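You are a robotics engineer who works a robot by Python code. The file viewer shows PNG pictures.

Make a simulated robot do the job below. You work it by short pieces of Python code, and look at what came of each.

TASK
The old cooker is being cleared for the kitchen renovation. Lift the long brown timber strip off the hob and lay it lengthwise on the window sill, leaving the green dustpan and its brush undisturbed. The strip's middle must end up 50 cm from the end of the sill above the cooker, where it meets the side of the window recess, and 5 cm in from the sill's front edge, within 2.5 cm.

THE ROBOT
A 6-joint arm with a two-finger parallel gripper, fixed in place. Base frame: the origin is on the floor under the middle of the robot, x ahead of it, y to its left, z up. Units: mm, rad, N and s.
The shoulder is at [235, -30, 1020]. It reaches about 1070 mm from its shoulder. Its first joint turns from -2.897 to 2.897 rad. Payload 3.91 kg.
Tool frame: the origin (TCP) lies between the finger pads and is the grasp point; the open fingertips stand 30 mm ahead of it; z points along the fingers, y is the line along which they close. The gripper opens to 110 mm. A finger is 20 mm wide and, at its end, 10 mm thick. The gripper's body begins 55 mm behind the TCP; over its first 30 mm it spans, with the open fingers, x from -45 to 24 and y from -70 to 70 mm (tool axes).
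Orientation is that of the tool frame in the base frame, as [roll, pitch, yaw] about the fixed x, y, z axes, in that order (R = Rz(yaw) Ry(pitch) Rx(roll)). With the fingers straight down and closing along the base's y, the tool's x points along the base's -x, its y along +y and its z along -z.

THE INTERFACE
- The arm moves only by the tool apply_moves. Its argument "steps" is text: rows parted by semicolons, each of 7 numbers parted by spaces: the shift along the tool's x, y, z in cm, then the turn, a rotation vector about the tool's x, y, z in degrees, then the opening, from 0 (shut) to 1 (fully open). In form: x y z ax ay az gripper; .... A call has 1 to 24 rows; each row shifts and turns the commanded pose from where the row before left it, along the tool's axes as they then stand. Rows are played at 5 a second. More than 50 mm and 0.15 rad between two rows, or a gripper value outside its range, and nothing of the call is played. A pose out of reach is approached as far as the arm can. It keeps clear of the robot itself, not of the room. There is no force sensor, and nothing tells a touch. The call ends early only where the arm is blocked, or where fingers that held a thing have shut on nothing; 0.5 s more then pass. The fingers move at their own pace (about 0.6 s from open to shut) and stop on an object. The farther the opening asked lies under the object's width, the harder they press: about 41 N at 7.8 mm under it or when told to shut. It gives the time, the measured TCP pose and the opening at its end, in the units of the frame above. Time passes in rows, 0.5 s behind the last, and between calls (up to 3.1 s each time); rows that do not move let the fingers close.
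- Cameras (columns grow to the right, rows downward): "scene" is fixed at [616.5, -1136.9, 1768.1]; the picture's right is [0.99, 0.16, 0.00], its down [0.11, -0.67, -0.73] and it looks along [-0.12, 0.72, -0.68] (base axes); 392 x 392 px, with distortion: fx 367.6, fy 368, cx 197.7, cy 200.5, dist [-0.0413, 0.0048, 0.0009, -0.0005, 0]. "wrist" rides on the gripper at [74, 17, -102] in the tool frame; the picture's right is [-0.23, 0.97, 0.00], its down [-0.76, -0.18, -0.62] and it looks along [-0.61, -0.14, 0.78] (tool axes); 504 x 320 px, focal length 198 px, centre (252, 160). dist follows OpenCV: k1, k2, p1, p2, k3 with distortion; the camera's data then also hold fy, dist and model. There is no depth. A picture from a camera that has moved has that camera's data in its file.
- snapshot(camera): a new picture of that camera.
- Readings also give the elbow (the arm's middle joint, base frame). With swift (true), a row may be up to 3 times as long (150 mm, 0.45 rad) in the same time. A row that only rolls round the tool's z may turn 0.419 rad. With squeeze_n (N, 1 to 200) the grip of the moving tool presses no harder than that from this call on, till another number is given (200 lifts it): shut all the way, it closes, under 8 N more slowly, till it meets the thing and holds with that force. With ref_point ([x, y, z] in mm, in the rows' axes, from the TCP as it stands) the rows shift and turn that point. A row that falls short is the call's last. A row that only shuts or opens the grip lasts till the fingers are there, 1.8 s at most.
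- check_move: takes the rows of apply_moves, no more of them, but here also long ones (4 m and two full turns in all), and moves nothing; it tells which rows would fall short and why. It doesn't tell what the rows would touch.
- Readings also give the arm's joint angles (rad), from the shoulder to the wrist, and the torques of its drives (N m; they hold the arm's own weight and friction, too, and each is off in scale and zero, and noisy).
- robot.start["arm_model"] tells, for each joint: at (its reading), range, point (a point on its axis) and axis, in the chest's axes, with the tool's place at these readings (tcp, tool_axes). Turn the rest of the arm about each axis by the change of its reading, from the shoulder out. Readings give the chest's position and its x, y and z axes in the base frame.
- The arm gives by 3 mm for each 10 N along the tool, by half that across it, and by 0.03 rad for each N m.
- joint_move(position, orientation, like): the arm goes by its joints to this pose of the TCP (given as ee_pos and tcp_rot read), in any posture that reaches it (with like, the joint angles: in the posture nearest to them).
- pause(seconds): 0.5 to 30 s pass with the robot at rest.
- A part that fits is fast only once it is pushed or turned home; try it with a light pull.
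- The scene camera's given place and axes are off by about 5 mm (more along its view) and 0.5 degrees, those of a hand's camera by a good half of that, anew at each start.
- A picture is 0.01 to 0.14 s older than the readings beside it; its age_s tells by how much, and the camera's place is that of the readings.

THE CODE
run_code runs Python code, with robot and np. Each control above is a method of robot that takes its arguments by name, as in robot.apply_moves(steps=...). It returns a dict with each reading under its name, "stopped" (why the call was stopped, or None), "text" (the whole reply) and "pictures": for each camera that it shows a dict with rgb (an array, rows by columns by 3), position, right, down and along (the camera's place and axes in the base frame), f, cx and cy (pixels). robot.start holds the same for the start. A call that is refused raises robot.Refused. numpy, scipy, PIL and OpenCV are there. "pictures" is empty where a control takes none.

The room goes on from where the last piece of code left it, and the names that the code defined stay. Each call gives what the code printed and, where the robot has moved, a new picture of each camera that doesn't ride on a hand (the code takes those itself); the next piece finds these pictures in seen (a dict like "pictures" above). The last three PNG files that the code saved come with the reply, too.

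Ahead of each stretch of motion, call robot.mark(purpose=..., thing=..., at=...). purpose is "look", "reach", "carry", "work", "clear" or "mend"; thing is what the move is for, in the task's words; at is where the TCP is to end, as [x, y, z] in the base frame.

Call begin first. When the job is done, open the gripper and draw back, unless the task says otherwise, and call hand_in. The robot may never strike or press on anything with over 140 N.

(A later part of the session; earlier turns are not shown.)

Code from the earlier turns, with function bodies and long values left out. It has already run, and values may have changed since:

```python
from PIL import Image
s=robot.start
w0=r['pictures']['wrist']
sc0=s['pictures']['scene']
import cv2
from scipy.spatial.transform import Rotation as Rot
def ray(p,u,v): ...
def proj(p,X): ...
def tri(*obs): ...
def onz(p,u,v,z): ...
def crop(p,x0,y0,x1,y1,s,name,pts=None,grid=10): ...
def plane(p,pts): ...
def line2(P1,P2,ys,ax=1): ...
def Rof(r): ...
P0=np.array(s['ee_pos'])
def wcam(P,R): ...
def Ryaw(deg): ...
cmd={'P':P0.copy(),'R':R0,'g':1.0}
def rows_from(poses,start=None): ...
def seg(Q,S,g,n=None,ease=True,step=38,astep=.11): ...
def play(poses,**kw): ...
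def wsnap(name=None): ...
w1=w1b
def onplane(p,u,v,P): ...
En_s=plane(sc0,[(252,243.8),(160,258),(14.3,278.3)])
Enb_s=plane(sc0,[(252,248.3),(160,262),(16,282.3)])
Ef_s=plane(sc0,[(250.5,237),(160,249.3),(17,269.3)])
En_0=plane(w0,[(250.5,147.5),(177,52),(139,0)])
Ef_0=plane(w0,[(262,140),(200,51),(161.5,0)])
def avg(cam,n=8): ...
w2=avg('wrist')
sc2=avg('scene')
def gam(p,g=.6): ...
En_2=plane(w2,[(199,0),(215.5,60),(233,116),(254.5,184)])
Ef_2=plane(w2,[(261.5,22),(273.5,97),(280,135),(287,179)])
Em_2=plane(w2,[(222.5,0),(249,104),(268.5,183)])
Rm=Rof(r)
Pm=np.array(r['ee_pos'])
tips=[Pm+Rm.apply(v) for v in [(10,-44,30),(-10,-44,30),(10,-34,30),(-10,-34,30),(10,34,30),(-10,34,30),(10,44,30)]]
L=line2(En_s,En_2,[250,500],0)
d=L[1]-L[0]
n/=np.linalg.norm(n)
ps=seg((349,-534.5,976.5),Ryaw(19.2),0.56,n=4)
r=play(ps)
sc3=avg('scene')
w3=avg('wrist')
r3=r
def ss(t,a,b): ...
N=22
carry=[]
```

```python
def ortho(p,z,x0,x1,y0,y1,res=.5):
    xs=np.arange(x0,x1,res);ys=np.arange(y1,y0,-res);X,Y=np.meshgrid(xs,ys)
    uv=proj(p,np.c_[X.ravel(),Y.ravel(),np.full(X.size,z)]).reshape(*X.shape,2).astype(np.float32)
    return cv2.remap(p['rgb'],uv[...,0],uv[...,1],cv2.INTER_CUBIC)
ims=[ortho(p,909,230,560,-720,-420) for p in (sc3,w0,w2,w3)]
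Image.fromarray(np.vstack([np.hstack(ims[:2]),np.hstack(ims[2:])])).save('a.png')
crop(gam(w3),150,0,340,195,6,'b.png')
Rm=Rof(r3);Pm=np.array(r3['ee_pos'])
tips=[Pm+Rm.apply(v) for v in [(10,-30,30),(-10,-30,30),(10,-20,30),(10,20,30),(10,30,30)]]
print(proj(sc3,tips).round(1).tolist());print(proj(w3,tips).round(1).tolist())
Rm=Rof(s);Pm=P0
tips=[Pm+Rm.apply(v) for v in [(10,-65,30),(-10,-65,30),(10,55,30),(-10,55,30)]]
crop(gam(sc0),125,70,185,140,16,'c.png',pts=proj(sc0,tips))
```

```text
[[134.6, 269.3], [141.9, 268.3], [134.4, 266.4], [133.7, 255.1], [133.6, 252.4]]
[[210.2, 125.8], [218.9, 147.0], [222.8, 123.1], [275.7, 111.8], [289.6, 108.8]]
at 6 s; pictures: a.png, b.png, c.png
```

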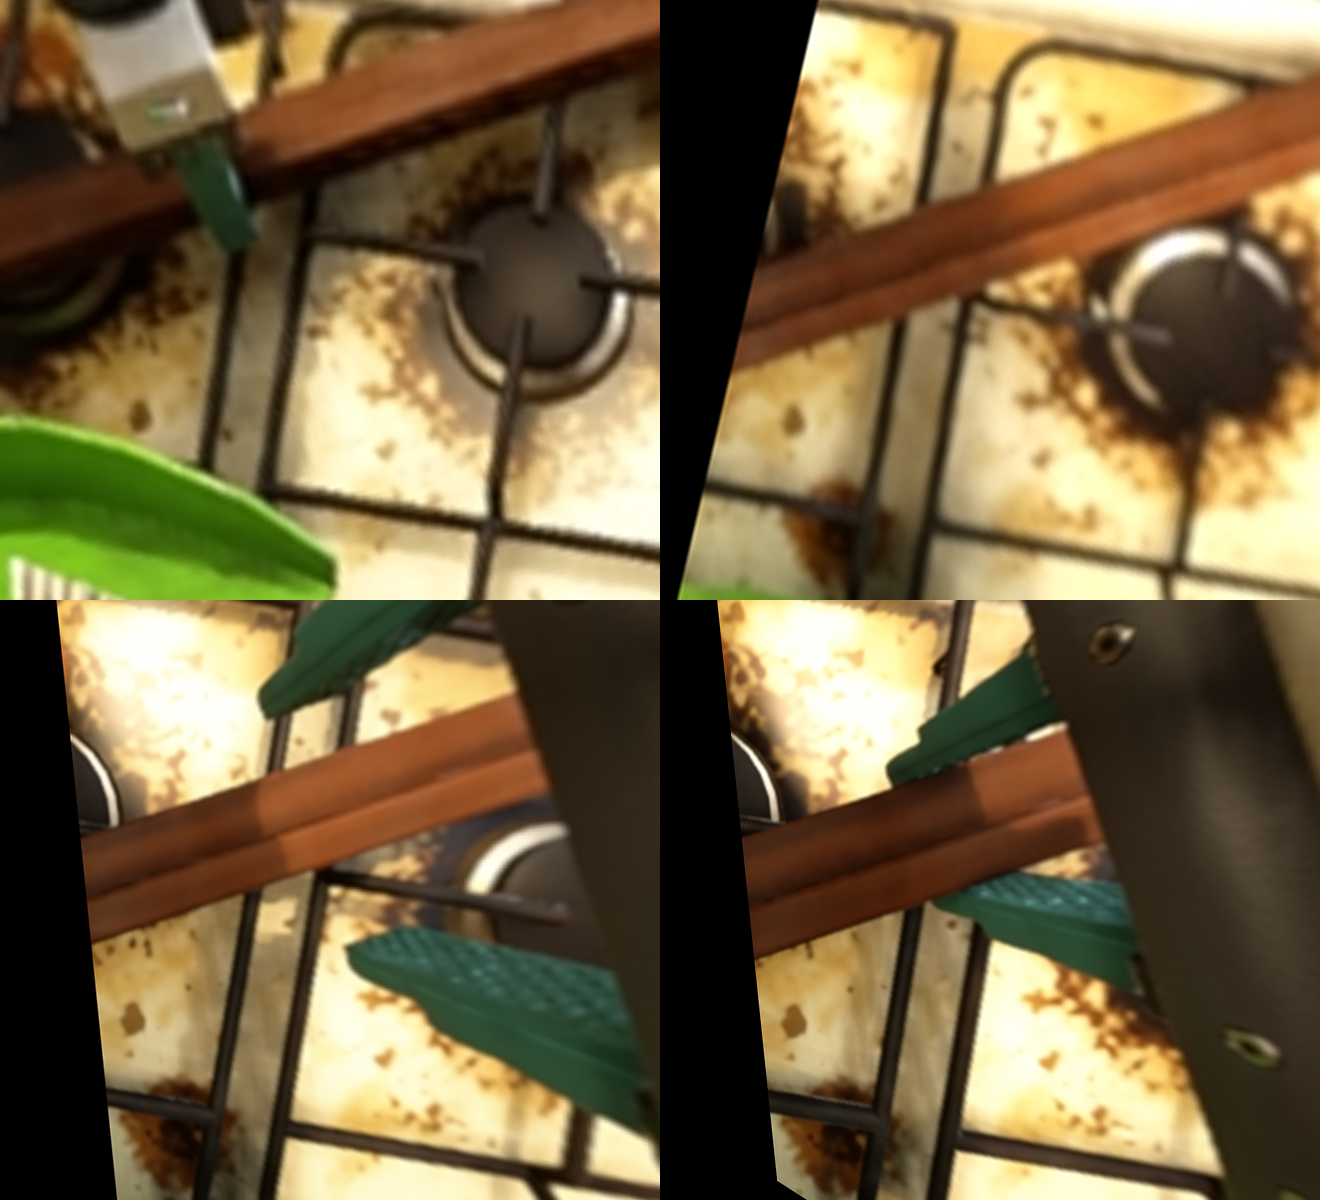

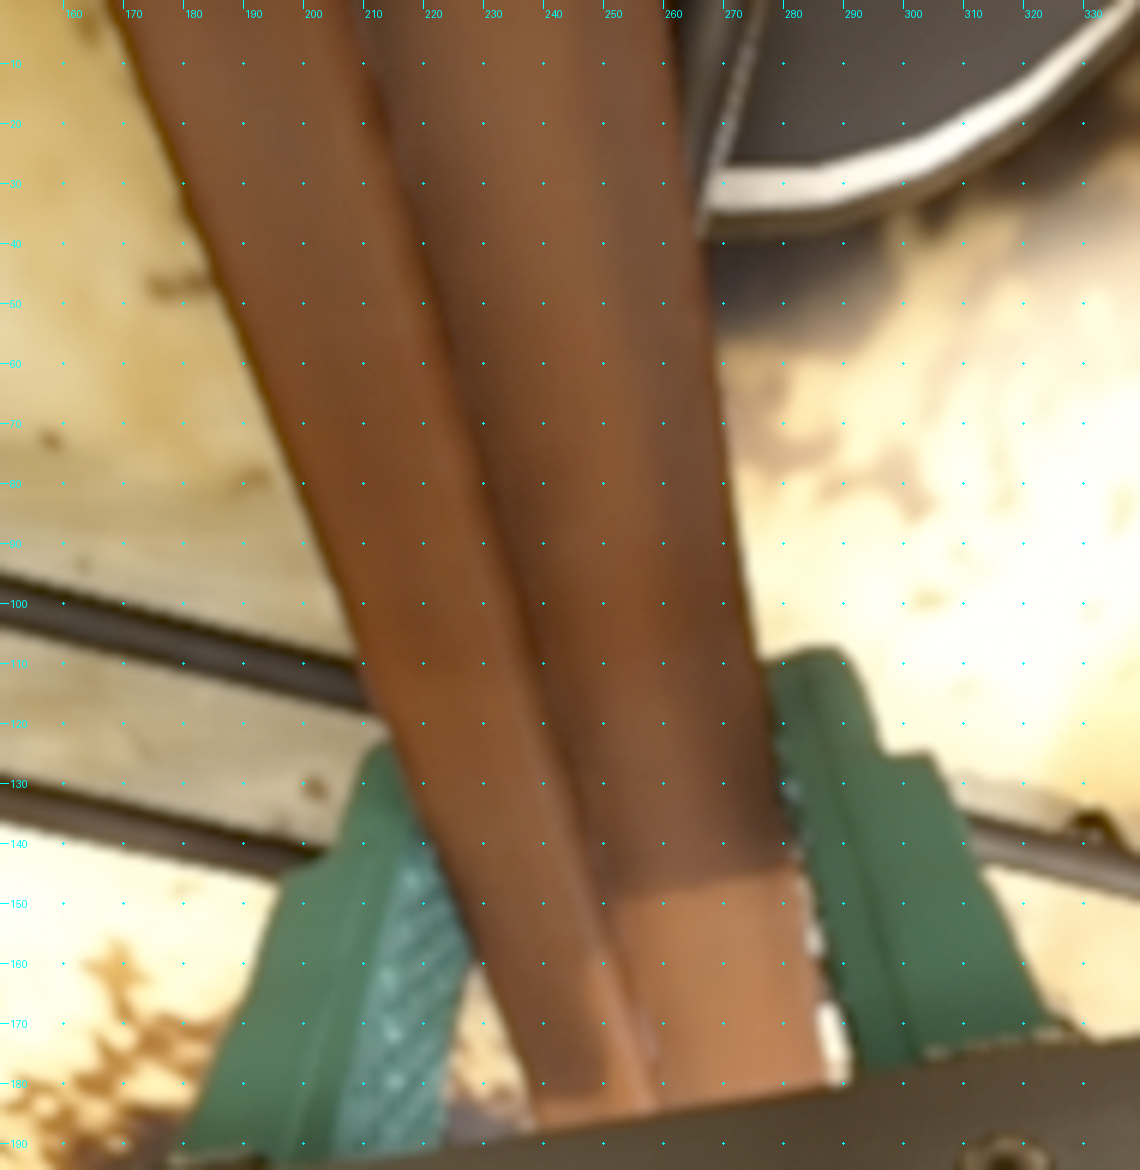

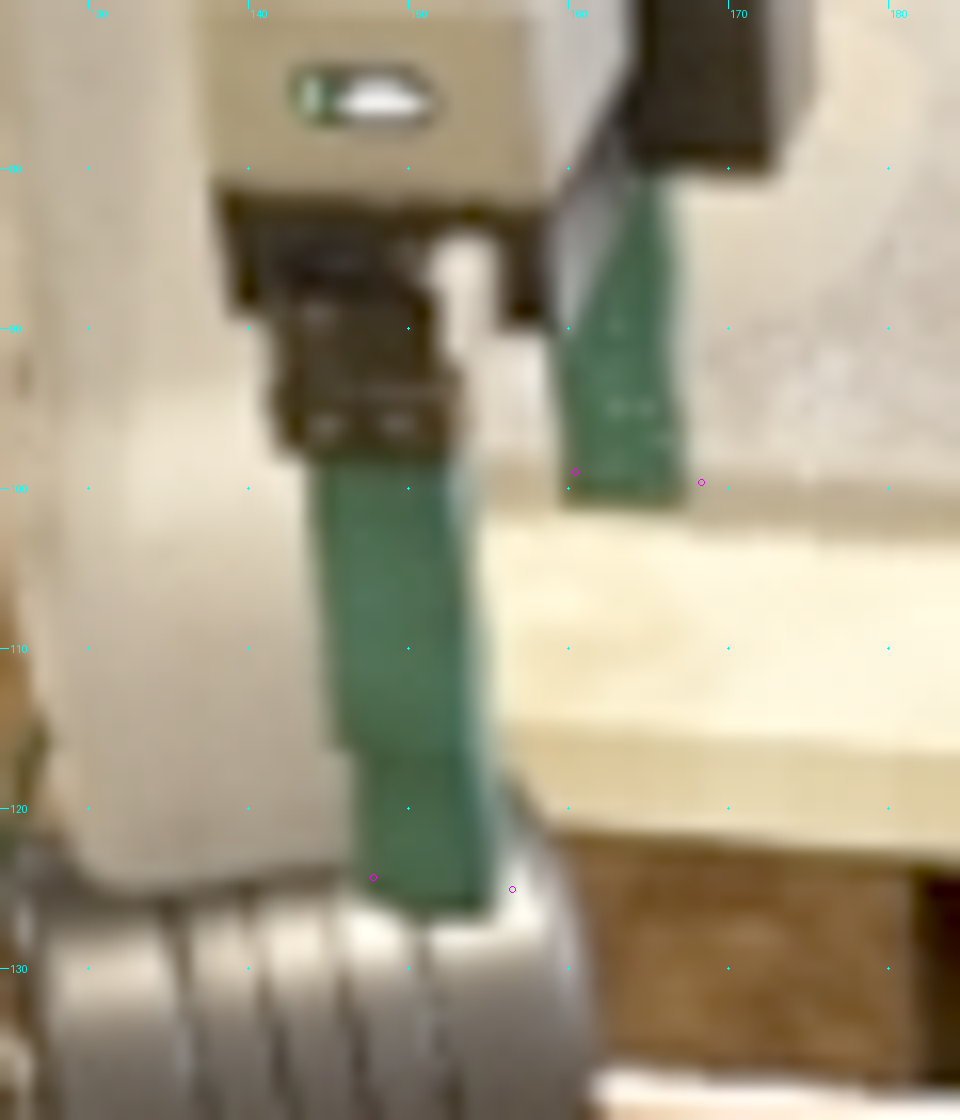

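```python
from scipy.optimize import least_squares
def corr(p,x):
    B=np.array([p['right'],p['down'],p['along']]).T
    B2=B@Rot.from_rotvec(np.radians(x[3:6])).as_matrix()
    q=dict(p);q['position']=np.array(p['position'])+B@x[:3];q['right'],q['down'],q['along']=B2.T;return q
def o2p(p,X,Y):
    return (p,*proj(p,[(230+(X%660)*.5,-420-(Y%600)*.5,909)]))
tracks=[[(sc2,112.3,293),(w0,136,19.5),(w2,159.3,22),(w3,127.3,29)],
 [o2p(sc3,383,452),o2p(w0,1044,459),o2p(w2,384,1060),o2p(w3,1044,1060)],
 [o2p(sc3,381,546),o2p(w0,1040,557),o2p(w2,382,1156),o2p(w3,1041,1157)],
 [o2p(sc3,226,436),o2p(w2,224,1036),o2p(w3,884,1036)][1:],
 [(sc2,131.3,309),(w0,134,57.5),(w1,136,44.5),(w2,124.3,94),(w3,87,118)],
 [(sc0,179.5,278),(w0,187.5,94.5),(w1,198,108),(w2,217,185.5)],
 [(sc0,197,283.5),(w0,193.7,112),(w1,197.5,129)],
 [(sc0,191.5,273),(w0,199,102.5),(w1,208.5,121.5)],
 [(sc0,250.5,221.5),(w0,359.7,74.3),(w1,366.3,118.7)],
 [(sc0,252,243.8),(w0,250.5,147.5),(w1,255,182.5)],
]
def tp(r,v): return np.array(r['ee_pos'])+Rof(r).apply(v)
r2={'ee_pos':[348.4,-537.7,1034.4],'tcp_rot':[3.14,0.004,-2.81]}
known=[(tp(s,(0,-65,30)),sc0,151,126.2),(tp(s,(0,55,30)),sc0,163.4,101.1),(tp(r2,(0,-44,30)),sc2,136,261.6),(tp(r3,(0,-30,30)),sc3,138.3,270.4),
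 (tp(r2,(9,-35,30)),w2,203.5,125.3),(tp(r2,(9,35,30)),w2,297.5,105.3),(tp(s,(9,-56,30)),w0,178,131.3),(tp(s,(9,56,30)),w0,329,99)]
def C(p,x=None):
    x=cal if x is None else x
    return corr(p,x[:6] if 'dist' in p else x[6:12])
def bundle():
    X0=np.array([tri(*t)[0] for t in tracks])
    def res(x):
        o=[x[:12]/np.array([5,5,8,.5,.5,.5,3,3,4,.3,.3,.3])]
        for t,X in zip(tracks,x[12:].reshape(-1,3)):
            for p,u,v in t:o.append((proj(C(p,x),X)-[u,v])/.6)
        for X,p,u,v in known:o.append((proj(C(p,x),X)-[u,v])/(.5 if 'dist' in p else 1.5))
        return np.concatenate(o)
    f=least_squares(res,np.r_[np.zeros(12),X0.ravel()],loss='soft_l1',diff_step=None)
    print(f.x[:12].round(2),np.sqrt(np.mean(f.fun**2)));print(f.x[12:].reshape(-1,3).round(1));return f.x[:12]
cal=bundle()
S=C(sc0)
En_s=plane(S,[(252,243.8),(190,254),(160,258.3),(100,266.3),(14.3,278.3)]);Enb_s=plane(S,[(252,248.3),(160,262),(16,282.6)]);Ef_s=plane(S,[(250.5,237),(160,249.3),(17,269)])
En_2=plane(C(w2),[(199,0),(215.5,60),(233,116),(254.5,184)]);Ef_2=plane(C(w2),[(261.5,22),(273.5,97),(280,135),(287,179)])
En_3=plane(C(w3),[(168,0),(191,60),(206.5,100),(238.5,186)]);Ef_3=plane(C(w3),[(268.5,58),(275.5,107),(286.5,178)])
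for n,a,b in [('near s2',En_s,En_2),('near s3',En_s,En_3),('near23',En_2,En_3),('far s3',Ef_s,Ef_3)]:
    print(n,line2(a,b,[280,350,450],0).tolist())
L=line2(En_s,En_3,[250,500],0); d=L[1]-L[0]; n=np.cross(d,[0,0,1]);n/=np.linalg.norm(n)
print('bottom',line2(Enb_s,(n,n@L[0]),[50,350,650],0), np.degrees(np.arctan2(d[1],d[0])))
yt=Rof(r3).apply([0,1,0]);Pn=(yt,yt@tp(r3,(0,-20.5,0)))
print('on pad plane top',line2(En_s,Pn,[50,350,650],0).tolist(),'bottom',line2(Enb_s,Pn,[50,350,650],0).tolist())
ends=[onplane(S,u,v,Pn) for u,v in [(252.3,243.8),(14.2,278.3),(252,248.3),(15.7,282.6)]]
print('ends tool',Rof(r3).inv().apply(np.array(ends)-r3['ee_pos']).round(1))
Pf_s=plane(S,[(283.7,70),(290.3,192),(293.5,290),(297.5,390)]);Pf_w1=plane(C(w1),[(32,245.6),(75,246.5),(501,253.4)])
print('front',line2(Pf_s,Pf_w1,[-950,-450,0,200]));print('corner',onplane(C(w1),31.5,246.2,Pf_s))
print('vert',line2(plane(S,[(328.5,391),(357.5,345),(391,294)]),plane(C(w1),[(32,247),(10,272),(0.5,283.5)]),[1100,1200,1300],2))
```

```text
[ 1.41 -2.21 -1.35  0.05 -0.01  0.42 -0.14  3.95  1.42  0.23  0.04  0.01] 0.6358503393643625
[[ 298.7 -627.1  916.2]
 [ 421.5 -646.8  914.7]
 [ 419.9 -693.6  915.2]
 [ 344.9 -637.3  910.8]
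 [ 366.  -672.3  926.7]
 [ 474.8 -572.   947.1]
 [ 525.1 -580.4  944.3]
 [ 503.5 -553.2  948.5]
 [ 666.8   26.   574.9]
 [ 659.1 -447.3  973.9]]
near s2 [[280.0, -578.4, 969.9], [350.0, -555.0, 971.0], [450.0, -521.5, 972.7]]
near s3 [[280.0, -578.7, 970.3], [350.0, -555.0, 971.1], [450.0, -521.1, 972.3]]
near23 [[280.0, -577.6, 973.7], [350.0, -554.8, 971.6], [450.0, -522.4, 968.5]]
far s3 [[280.0, -538.1, 960.3], [350.0, -515.2, 961.5], [450.0, -482.4, 963.3]]
bottom [[  50.  -656.7  949.4]
 [ 350.  -555.   953.3]
 [ 650.  -453.4  957.2]] 18.716380243515378
on pad plane top [[50.0, -660.3, 971.7], [350.0, -557.0, 973.4], [650.0, -453.7, 975.1]] bottom [[50.0, -660.3, 953.7], [350.0, -557.0, 955.6], [650.0, -453.7, 957.5]]
ends tool [[-323.   -20.5   -1.4]
 [ 322.   -20.5    0.8]
 [-324.   -20.5   18.5]
 [ 324.6  -20.5   19.6]]
front [[ 747.8 -950.  1103.8]
 [ 746.  -450.  1102.8]
 [ 744.4    0.  1102. ]
 [ 743.6  200.  1101.6]]
corner [ 747.57942393 -947.83371332 1105.07412475]
vert [[ 748.7 -946.7 1100. ]
 [ 749.8 -944.9 1200. ]
 [ 750.9 -943.1 1300. ]]
at 6 s; pictures: none, as the robot has not moved
```

```python
robot.mark(purpose='mend',thing='long brown timber strip',at=[349,-535,984])
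Pg=np.array([349,-534.5,983.5])
r=play([(cmd['P'],cmd['R'],0.43),(Pg,cmd['R'],0.43),(Pg,cmd['R'],0.0)])
r4=r; sc4=avg('scene'); w4=avg('wrist')
crop(gam(sc4),100,220,200,310,12,'a.png');crop(gam(w4),150,0,340,195,5,'b.png')
```

```text
time: 8.1
ee_pos: [349.3, -537.1, 981.6]
tcp_rot: [-3.141, 0.004, -2.81]
finger_gap: 39.6
joint angles: [1.351, 0.274, 0.0, 1.969, 0.003, 0.899, -1.684]
joint torques: [-1.08, -28.3, -0.16, -11.21, -0.02, 0.09, -0.03]
elbow: [268.0, -181.7, 1420.6]
joints allow a turn about the tool's z of: [4.712, -1.222]
chest position: [235.4, 0.1, 1019.1]
chest axes: [[1.0, 0.0, -0.0001], [0.0, 1.0, 0.0001], [0.0001, -0.0001, 1.0]]
stopped None cmd [ 349.  -534.5  983.5] []
at 8 s; pictures: scene, a.png, b.png
```

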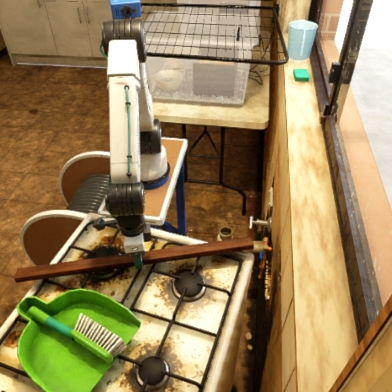

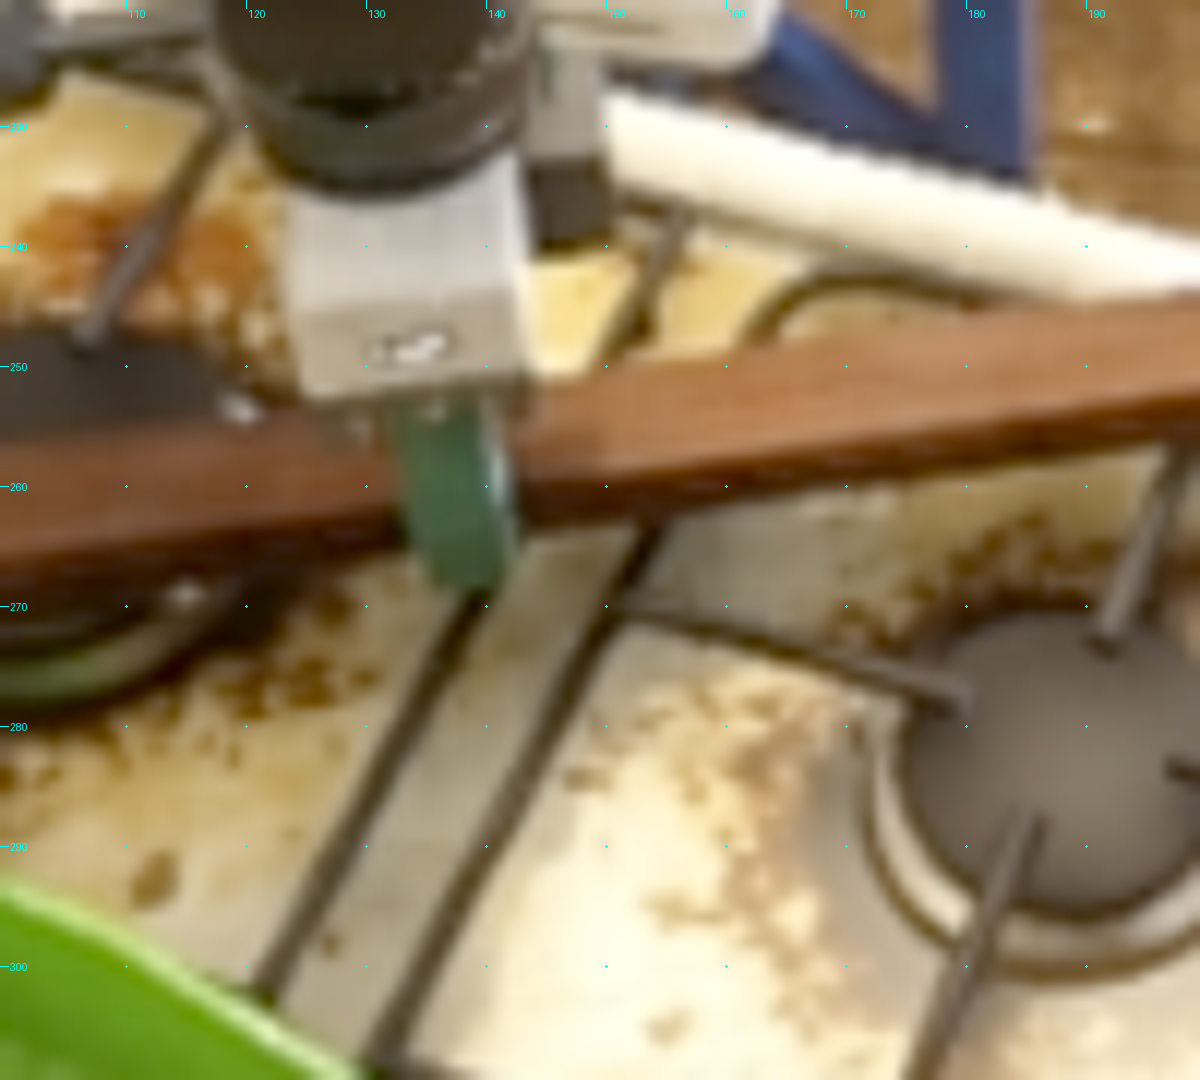

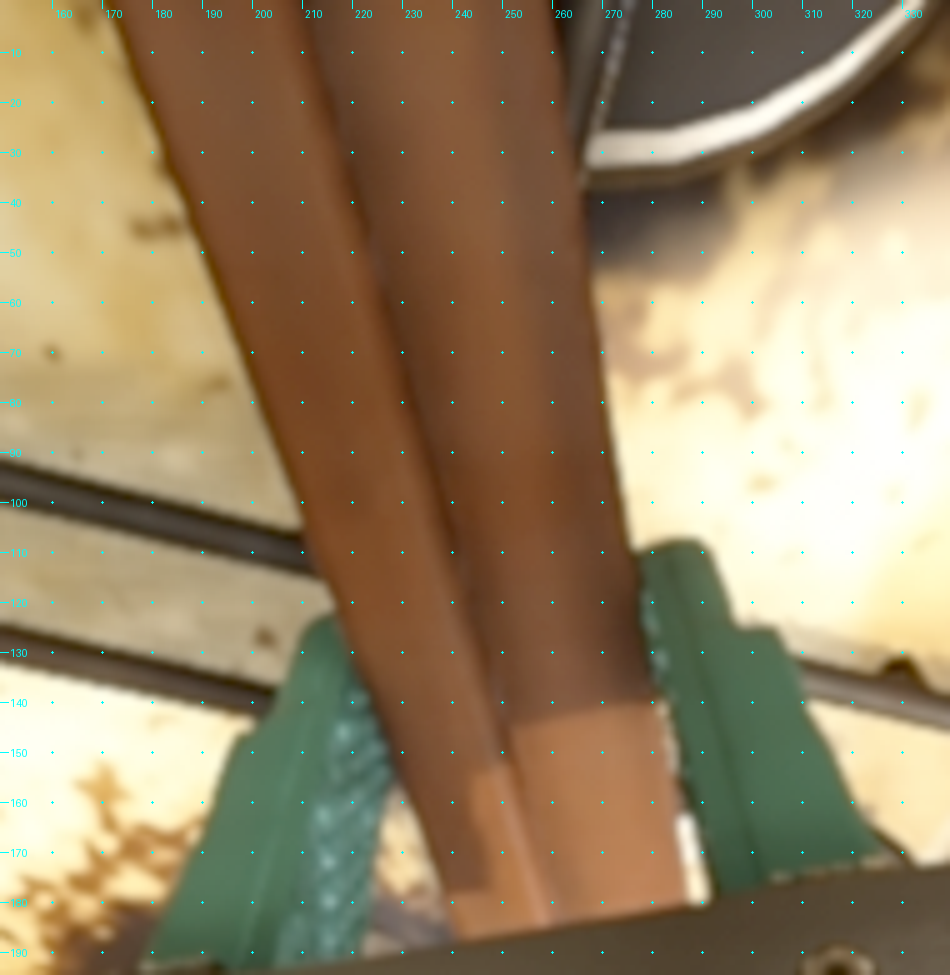

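```python
N=22; carry=[]
for i in range(1,N+1):
    t=i/N
    z=983.5+(1205-983.5)*ss(t,-.01,.46)-25*ss(t,.75,1)
    a=19.2+(90.4-19.2)*ss(t,.2,.92)
    k=ss(t,.24,1)
    carry.append((np.array([349+(782-349)*k,-534.5+(-448+534.5)*k,z]),Ryaw(a),0.0))
robot.mark(purpose='carry',thing='long brown timber strip',at=[796,-448,1133])
r=play(carry); r5=r
sc5=avg('scene'); w5=avg('wrist')
Image.fromarray(w5['rgb']).resize((1512,960),Image.LANCZOS).save('w5.png')
crop(sc5,220,80,392,392,4,'a.png',grid=20)
```

```text
time: 13.5
ee_pos: [782.3, -449.4, 1178.6]
tcp_rot: [-3.139, 0.001, -1.563]
finger_gap: 39.6
joint angles: [0.654, 0.541, 0.0, 1.086, 0.003, 1.513, -2.232]
joint torques: [-0.61, -39.82, -0.11, -13.56, 0.05, 0.01, -0.06]
elbow: [438.4, -186.7, 1367.4]
joints allow a turn about the tool's z of: [5.236, -0.698]
chest position: [235.5, 0.0, 1019.1]
chest axes: [[1.0, 0.0, -0.0002], [0.0, 1.0, 0.0002], [0.0002, -0.0002, 1.0]]
stopped None cmd [ 782. -448. 1180.] []
at 14 s; pictures: scene, w5.png, a.png
```

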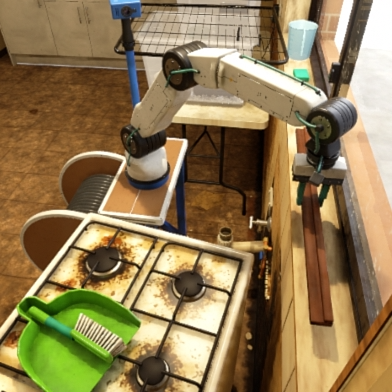

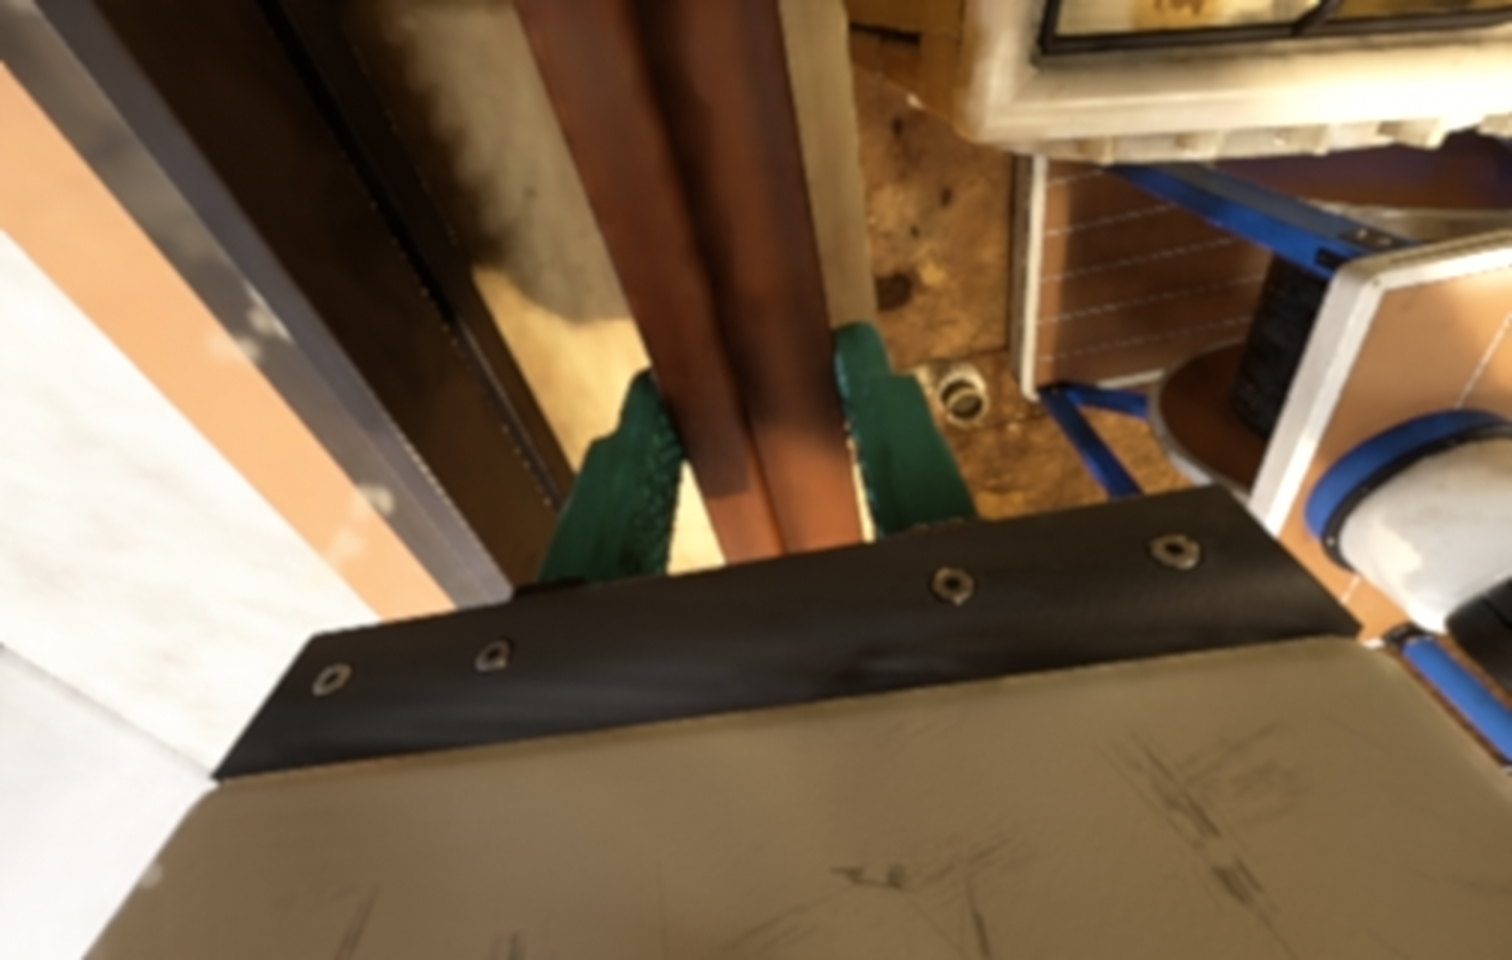

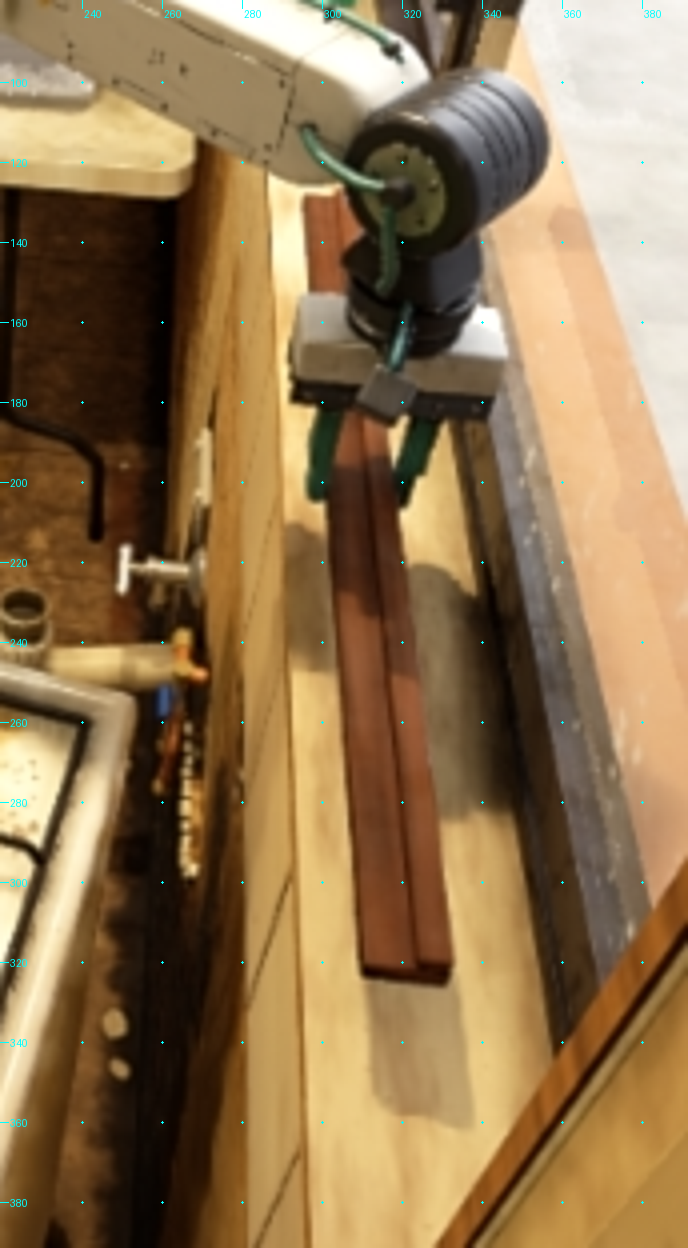

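```python
W=C(w5);S=C(sc5)
def t3(L): return [(u/3-.33,v/3-.33) for u,v in L]
Pf5=plane(W,t3([(847,10),(860,160),(875,315)]))
Pb5=plane(W,t3([(470,270),(520,372),(572,470)]))
Pr5=plane(W,t3([(62,0),(290,300),(512,592)]))
Pg5=plane(W,t3([(30,45),(260,335),(462,595)]))
print('front 5-1',line2(Pf5,Pf_w1,[-500,-450,-400]).tolist());print('front 5-s',line2(Pf5,Pf_s,[-500,-450,-400]).tolist())
print('back 5-s',line2(Pb5,plane(S,[(322,130),(333.3,192),(357.5,342)]),[-450,-350]).tolist())
print('back 5-0',line2(Pb5,plane(C(w0),[(457,198.5),(503,192)]),[-450,-350]).tolist())
print('rail',line2(Pr5,plane(S,[(343.5,194),(356,260),(369,325)]),[-500,-400]).tolist())
print('glass',line2(Pg5,plane(S,[(349,194),(362.5,260),(375,318)]),[-500,-400]).tolist())
pts=[tp(r5,v) for v in [(0,-25,30),(0,25,30),(324,-20,7),(324,-20,25),(324,20,25),(324,20,17),(-324,20,17),(-324,-20,7)]]
crop(gam(sc5),285,120,345,215,12,'a.png',pts=proj(S,pts))
crop(gam(sc5),285,295,360,370,14,'b.png',pts=proj(S,pts))
print(np.array(r5['joint torques']))
```

```text
front 5-1 [[744.4, -500.0, 1103.9], [745.0, -450.0, 1103.3], [745.7, -400.0, 1102.8]]
front 5-s [[745.0, -500.0, 1109.0], [745.4, -450.0, 1106.2], [745.7, -400.0, 1103.3]]
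back 5-s [[862.3, -450.0, 1105.9], [859.0, -350.0, 1114.1]]
back 5-0 [[859.1, -450.0, 1111.9], [861.5, -350.0, 1109.6]]
rail [[862.1, -500.0, 1172.8], [863.8, -400.0, 1167.8]]
glass [[877.4, -500.0, 1168.2], [876.3, -400.0, 1170.4]]
[-6.100e-01 -3.982e+01 -1.100e-01 -1.356e+01  5.000e-02  1.000e-02
 -6.000e-02]
at 14 s; pictures: a.png, b.png
```

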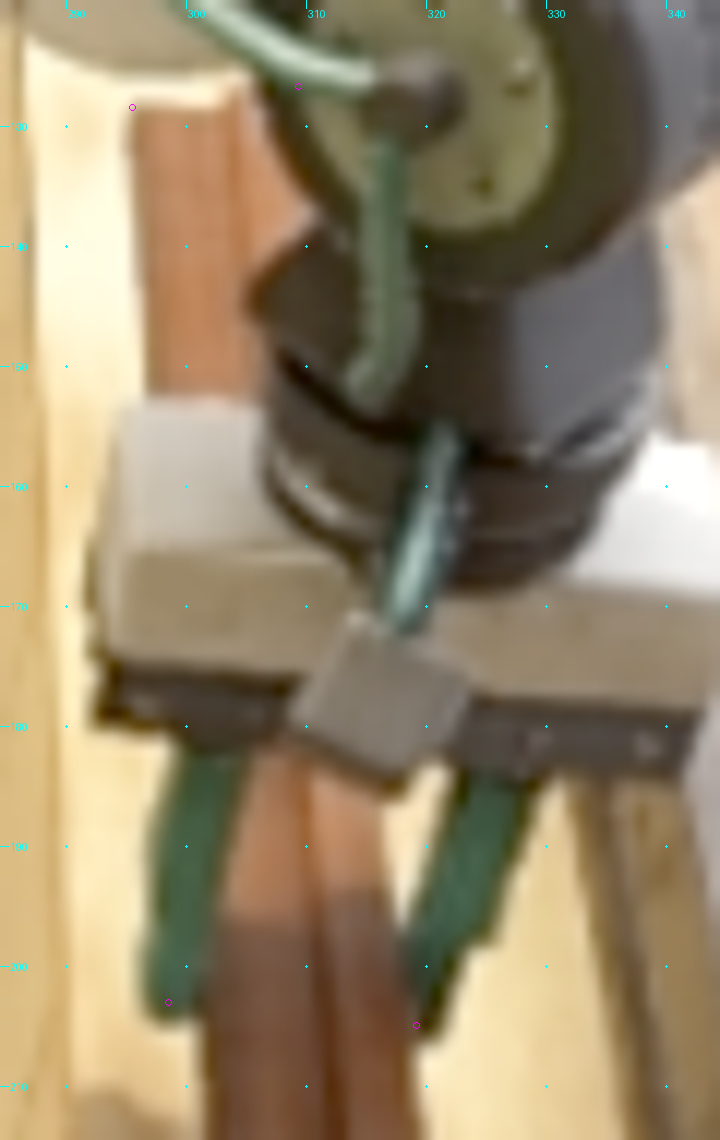

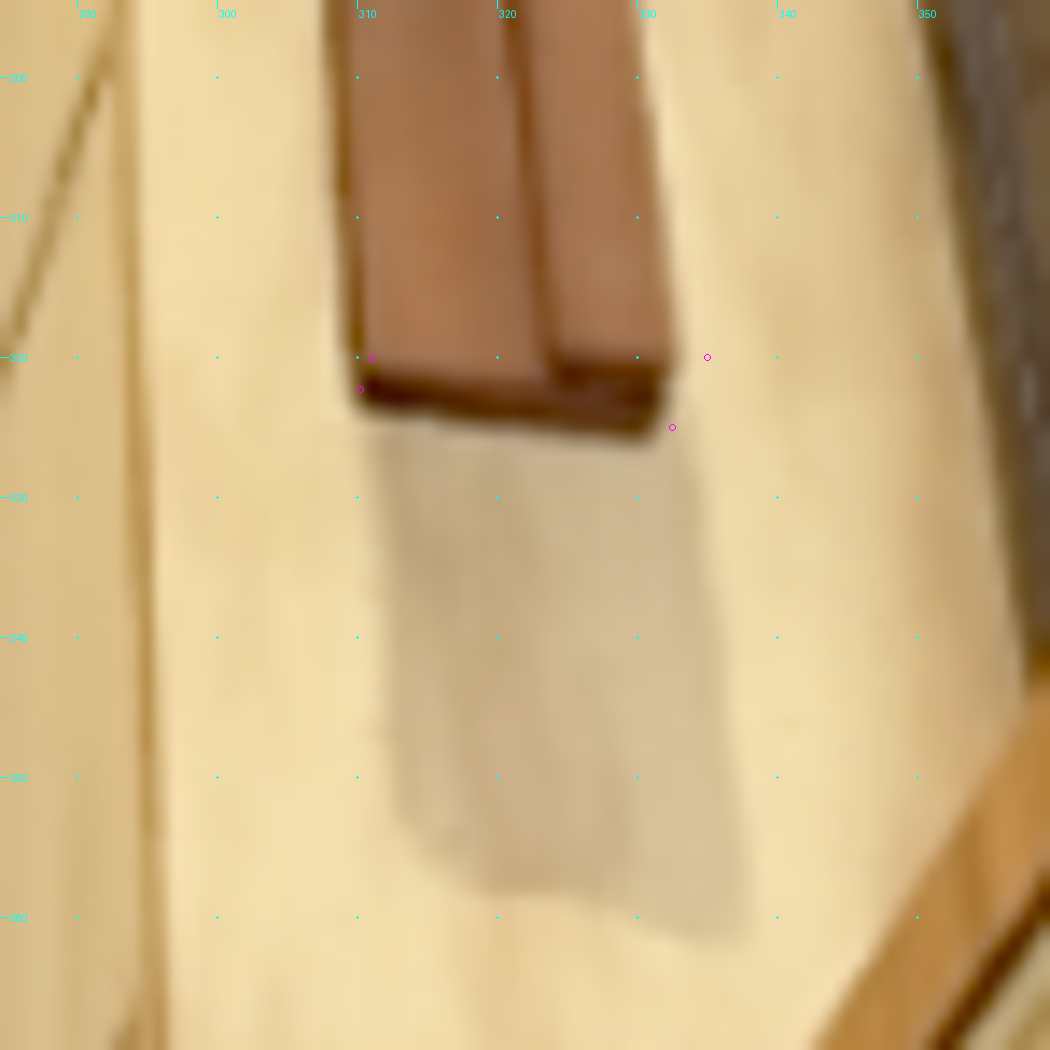

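```python
robot.mark(purpose='carry',thing='long brown timber strip',at=[795,-448,1134])
Rp=Ryaw(90.2)
ps=[(np.array(p,float),Rp,0.) for p in [(787,-447.5,1172),(793,-447,1159),(795,-447,1147),(795,-447,1139),(795,-447,1135)]]
r=play(ps); r6=r
sc6=avg('scene'); w6=avg('wrist')
Image.fromarray(gam(w6)['rgb']).resize((1512,960),Image.LANCZOS).save('w6.png')
crop(gam(sc6),275,120,365,350,6,'a.png')
```

```text
time: 14.7
ee_pos: [795.8, -449.0, 1136.4]
tcp_rot: [-3.139, 0.001, -1.563]
finger_gap: 39.6
joint angles: [0.642, 0.571, 0.0, 1.14, 0.002, 1.431, -2.22]
joint torques: [-1.01, -35.36, -0.13, -11.39, -0.14, 0.29, 0.01]
elbow: [452.3, -192.7, 1361.1]
joints allow a turn about the tool's z of: [5.236, -0.698]
chest position: [235.3, 0.1, 1019.1]
chest axes: [[1.0, 0.0, 0.0], [0.0, 1.0, 0.0], [0.0, 0.0, 1.0]]
stopped None cmd [ 795. -447. 1135.] []
at 15 s; pictures: scene, w6.png, a.png
```

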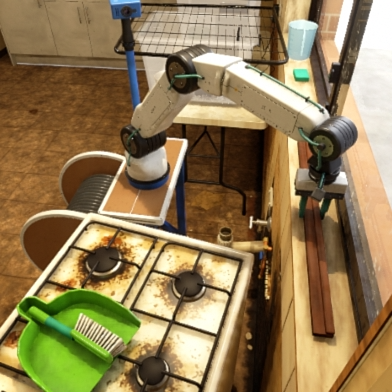

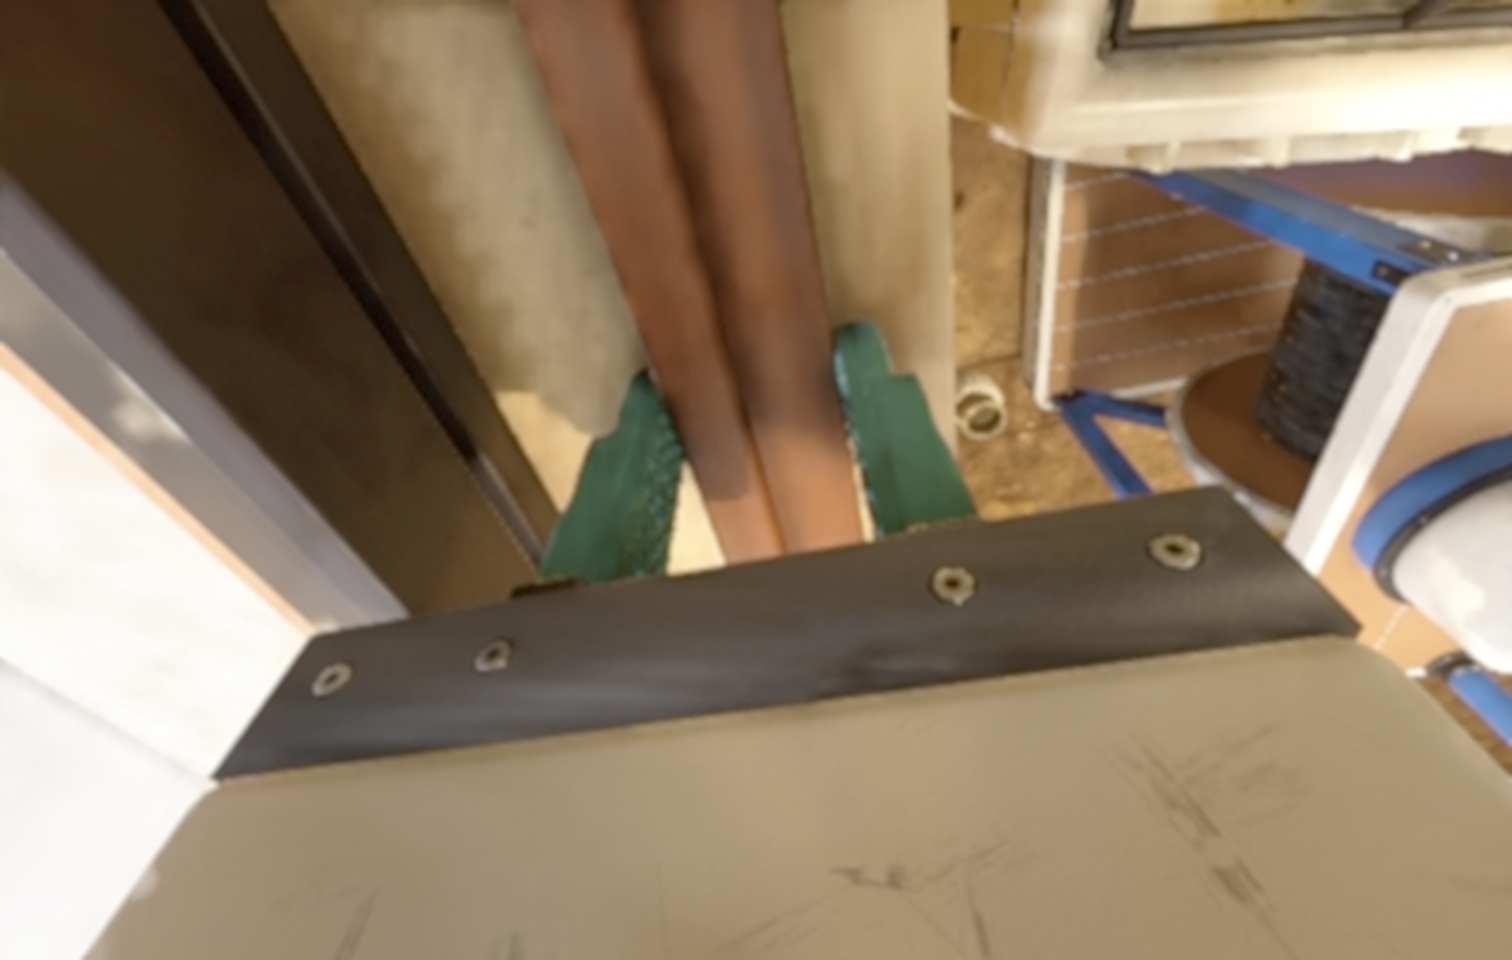

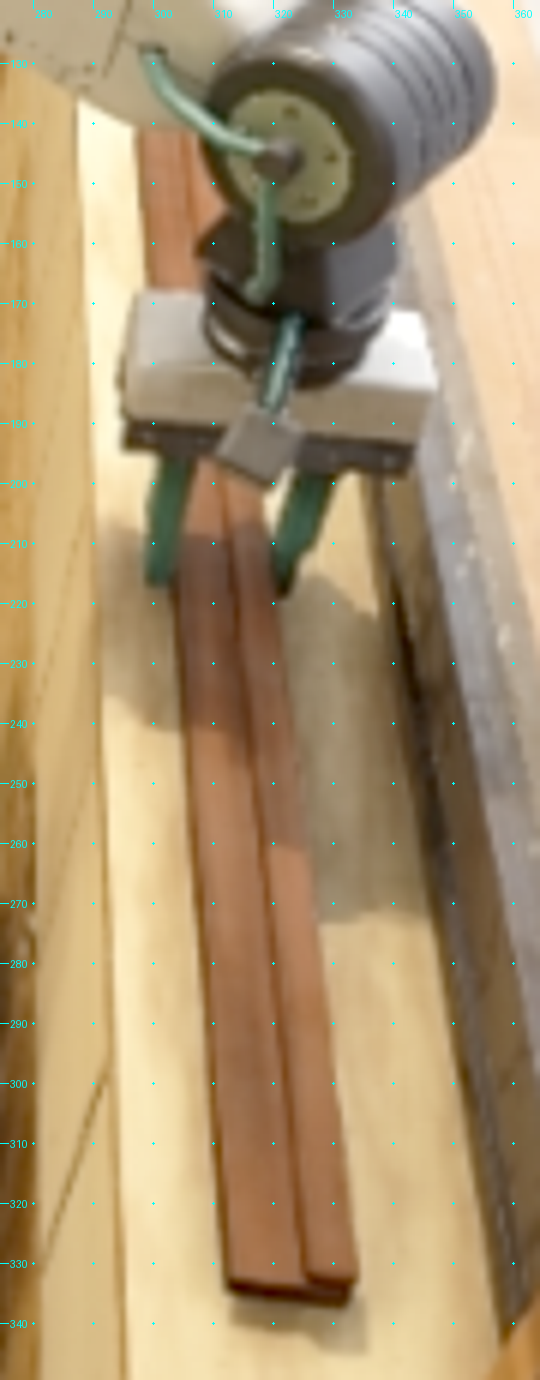

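```python
robot.mark(purpose='clear',thing='long brown timber strip',at=[640,-430,1270])
g=0.58
ps=[(np.array(p,float),Rp,gg) for p,gg in [((795,-447,1135),g),((795,-447,1138),g),((795,-447,1152),g),((793,-447,1178),g),((780,-446,1208),g),((753,-443,1235),.7),((716,-439,1255),.85),((678,-434,1265),1),((651,-431,1269),1),((640,-430,1270),1)]]
r=play(ps); r7=r
sc7=avg('scene'); w7=avg('wrist')
Image.fromarray(w7['rgb']).resize((1512,960),Image.LANCZOS).save('w7.png')
crop(gam(sc7),275,125,365,355,6,'a.png')
Image.fromarray(np.hstack([sc0['rgb'],sc7['rgb']])).resize((1568,784),Image.LANCZOS).save('b.png')
```

```text
time: 17.8
ee_pos: [638.7, -431.0, 1268.6]
tcp_rot: [-3.138, -0.002, -1.564]
finger_gap: 109.7
joint angles: [0.784, 0.23, 0.0, 1.332, 0.002, 1.576, -2.361]
joint torques: [-1.5, -26.23, -0.11, -12.33, -0.08, 0.12, 0.01]
elbow: [332.3, -128.7, 1427.6]
joints allow a turn about the tool's z of: [5.236, -0.524]
chest position: [235.4, 0.1, 1019.1]
chest axes: [[1.0, 0.0, -0.0001], [0.0, 1.0, 0.0001], [0.0001, -0.0001, 1.0]]
stopped None cmd [ 640. -430. 1270.] []
at 18 s; pictures: scene, w7.png, a.png, b.png
```

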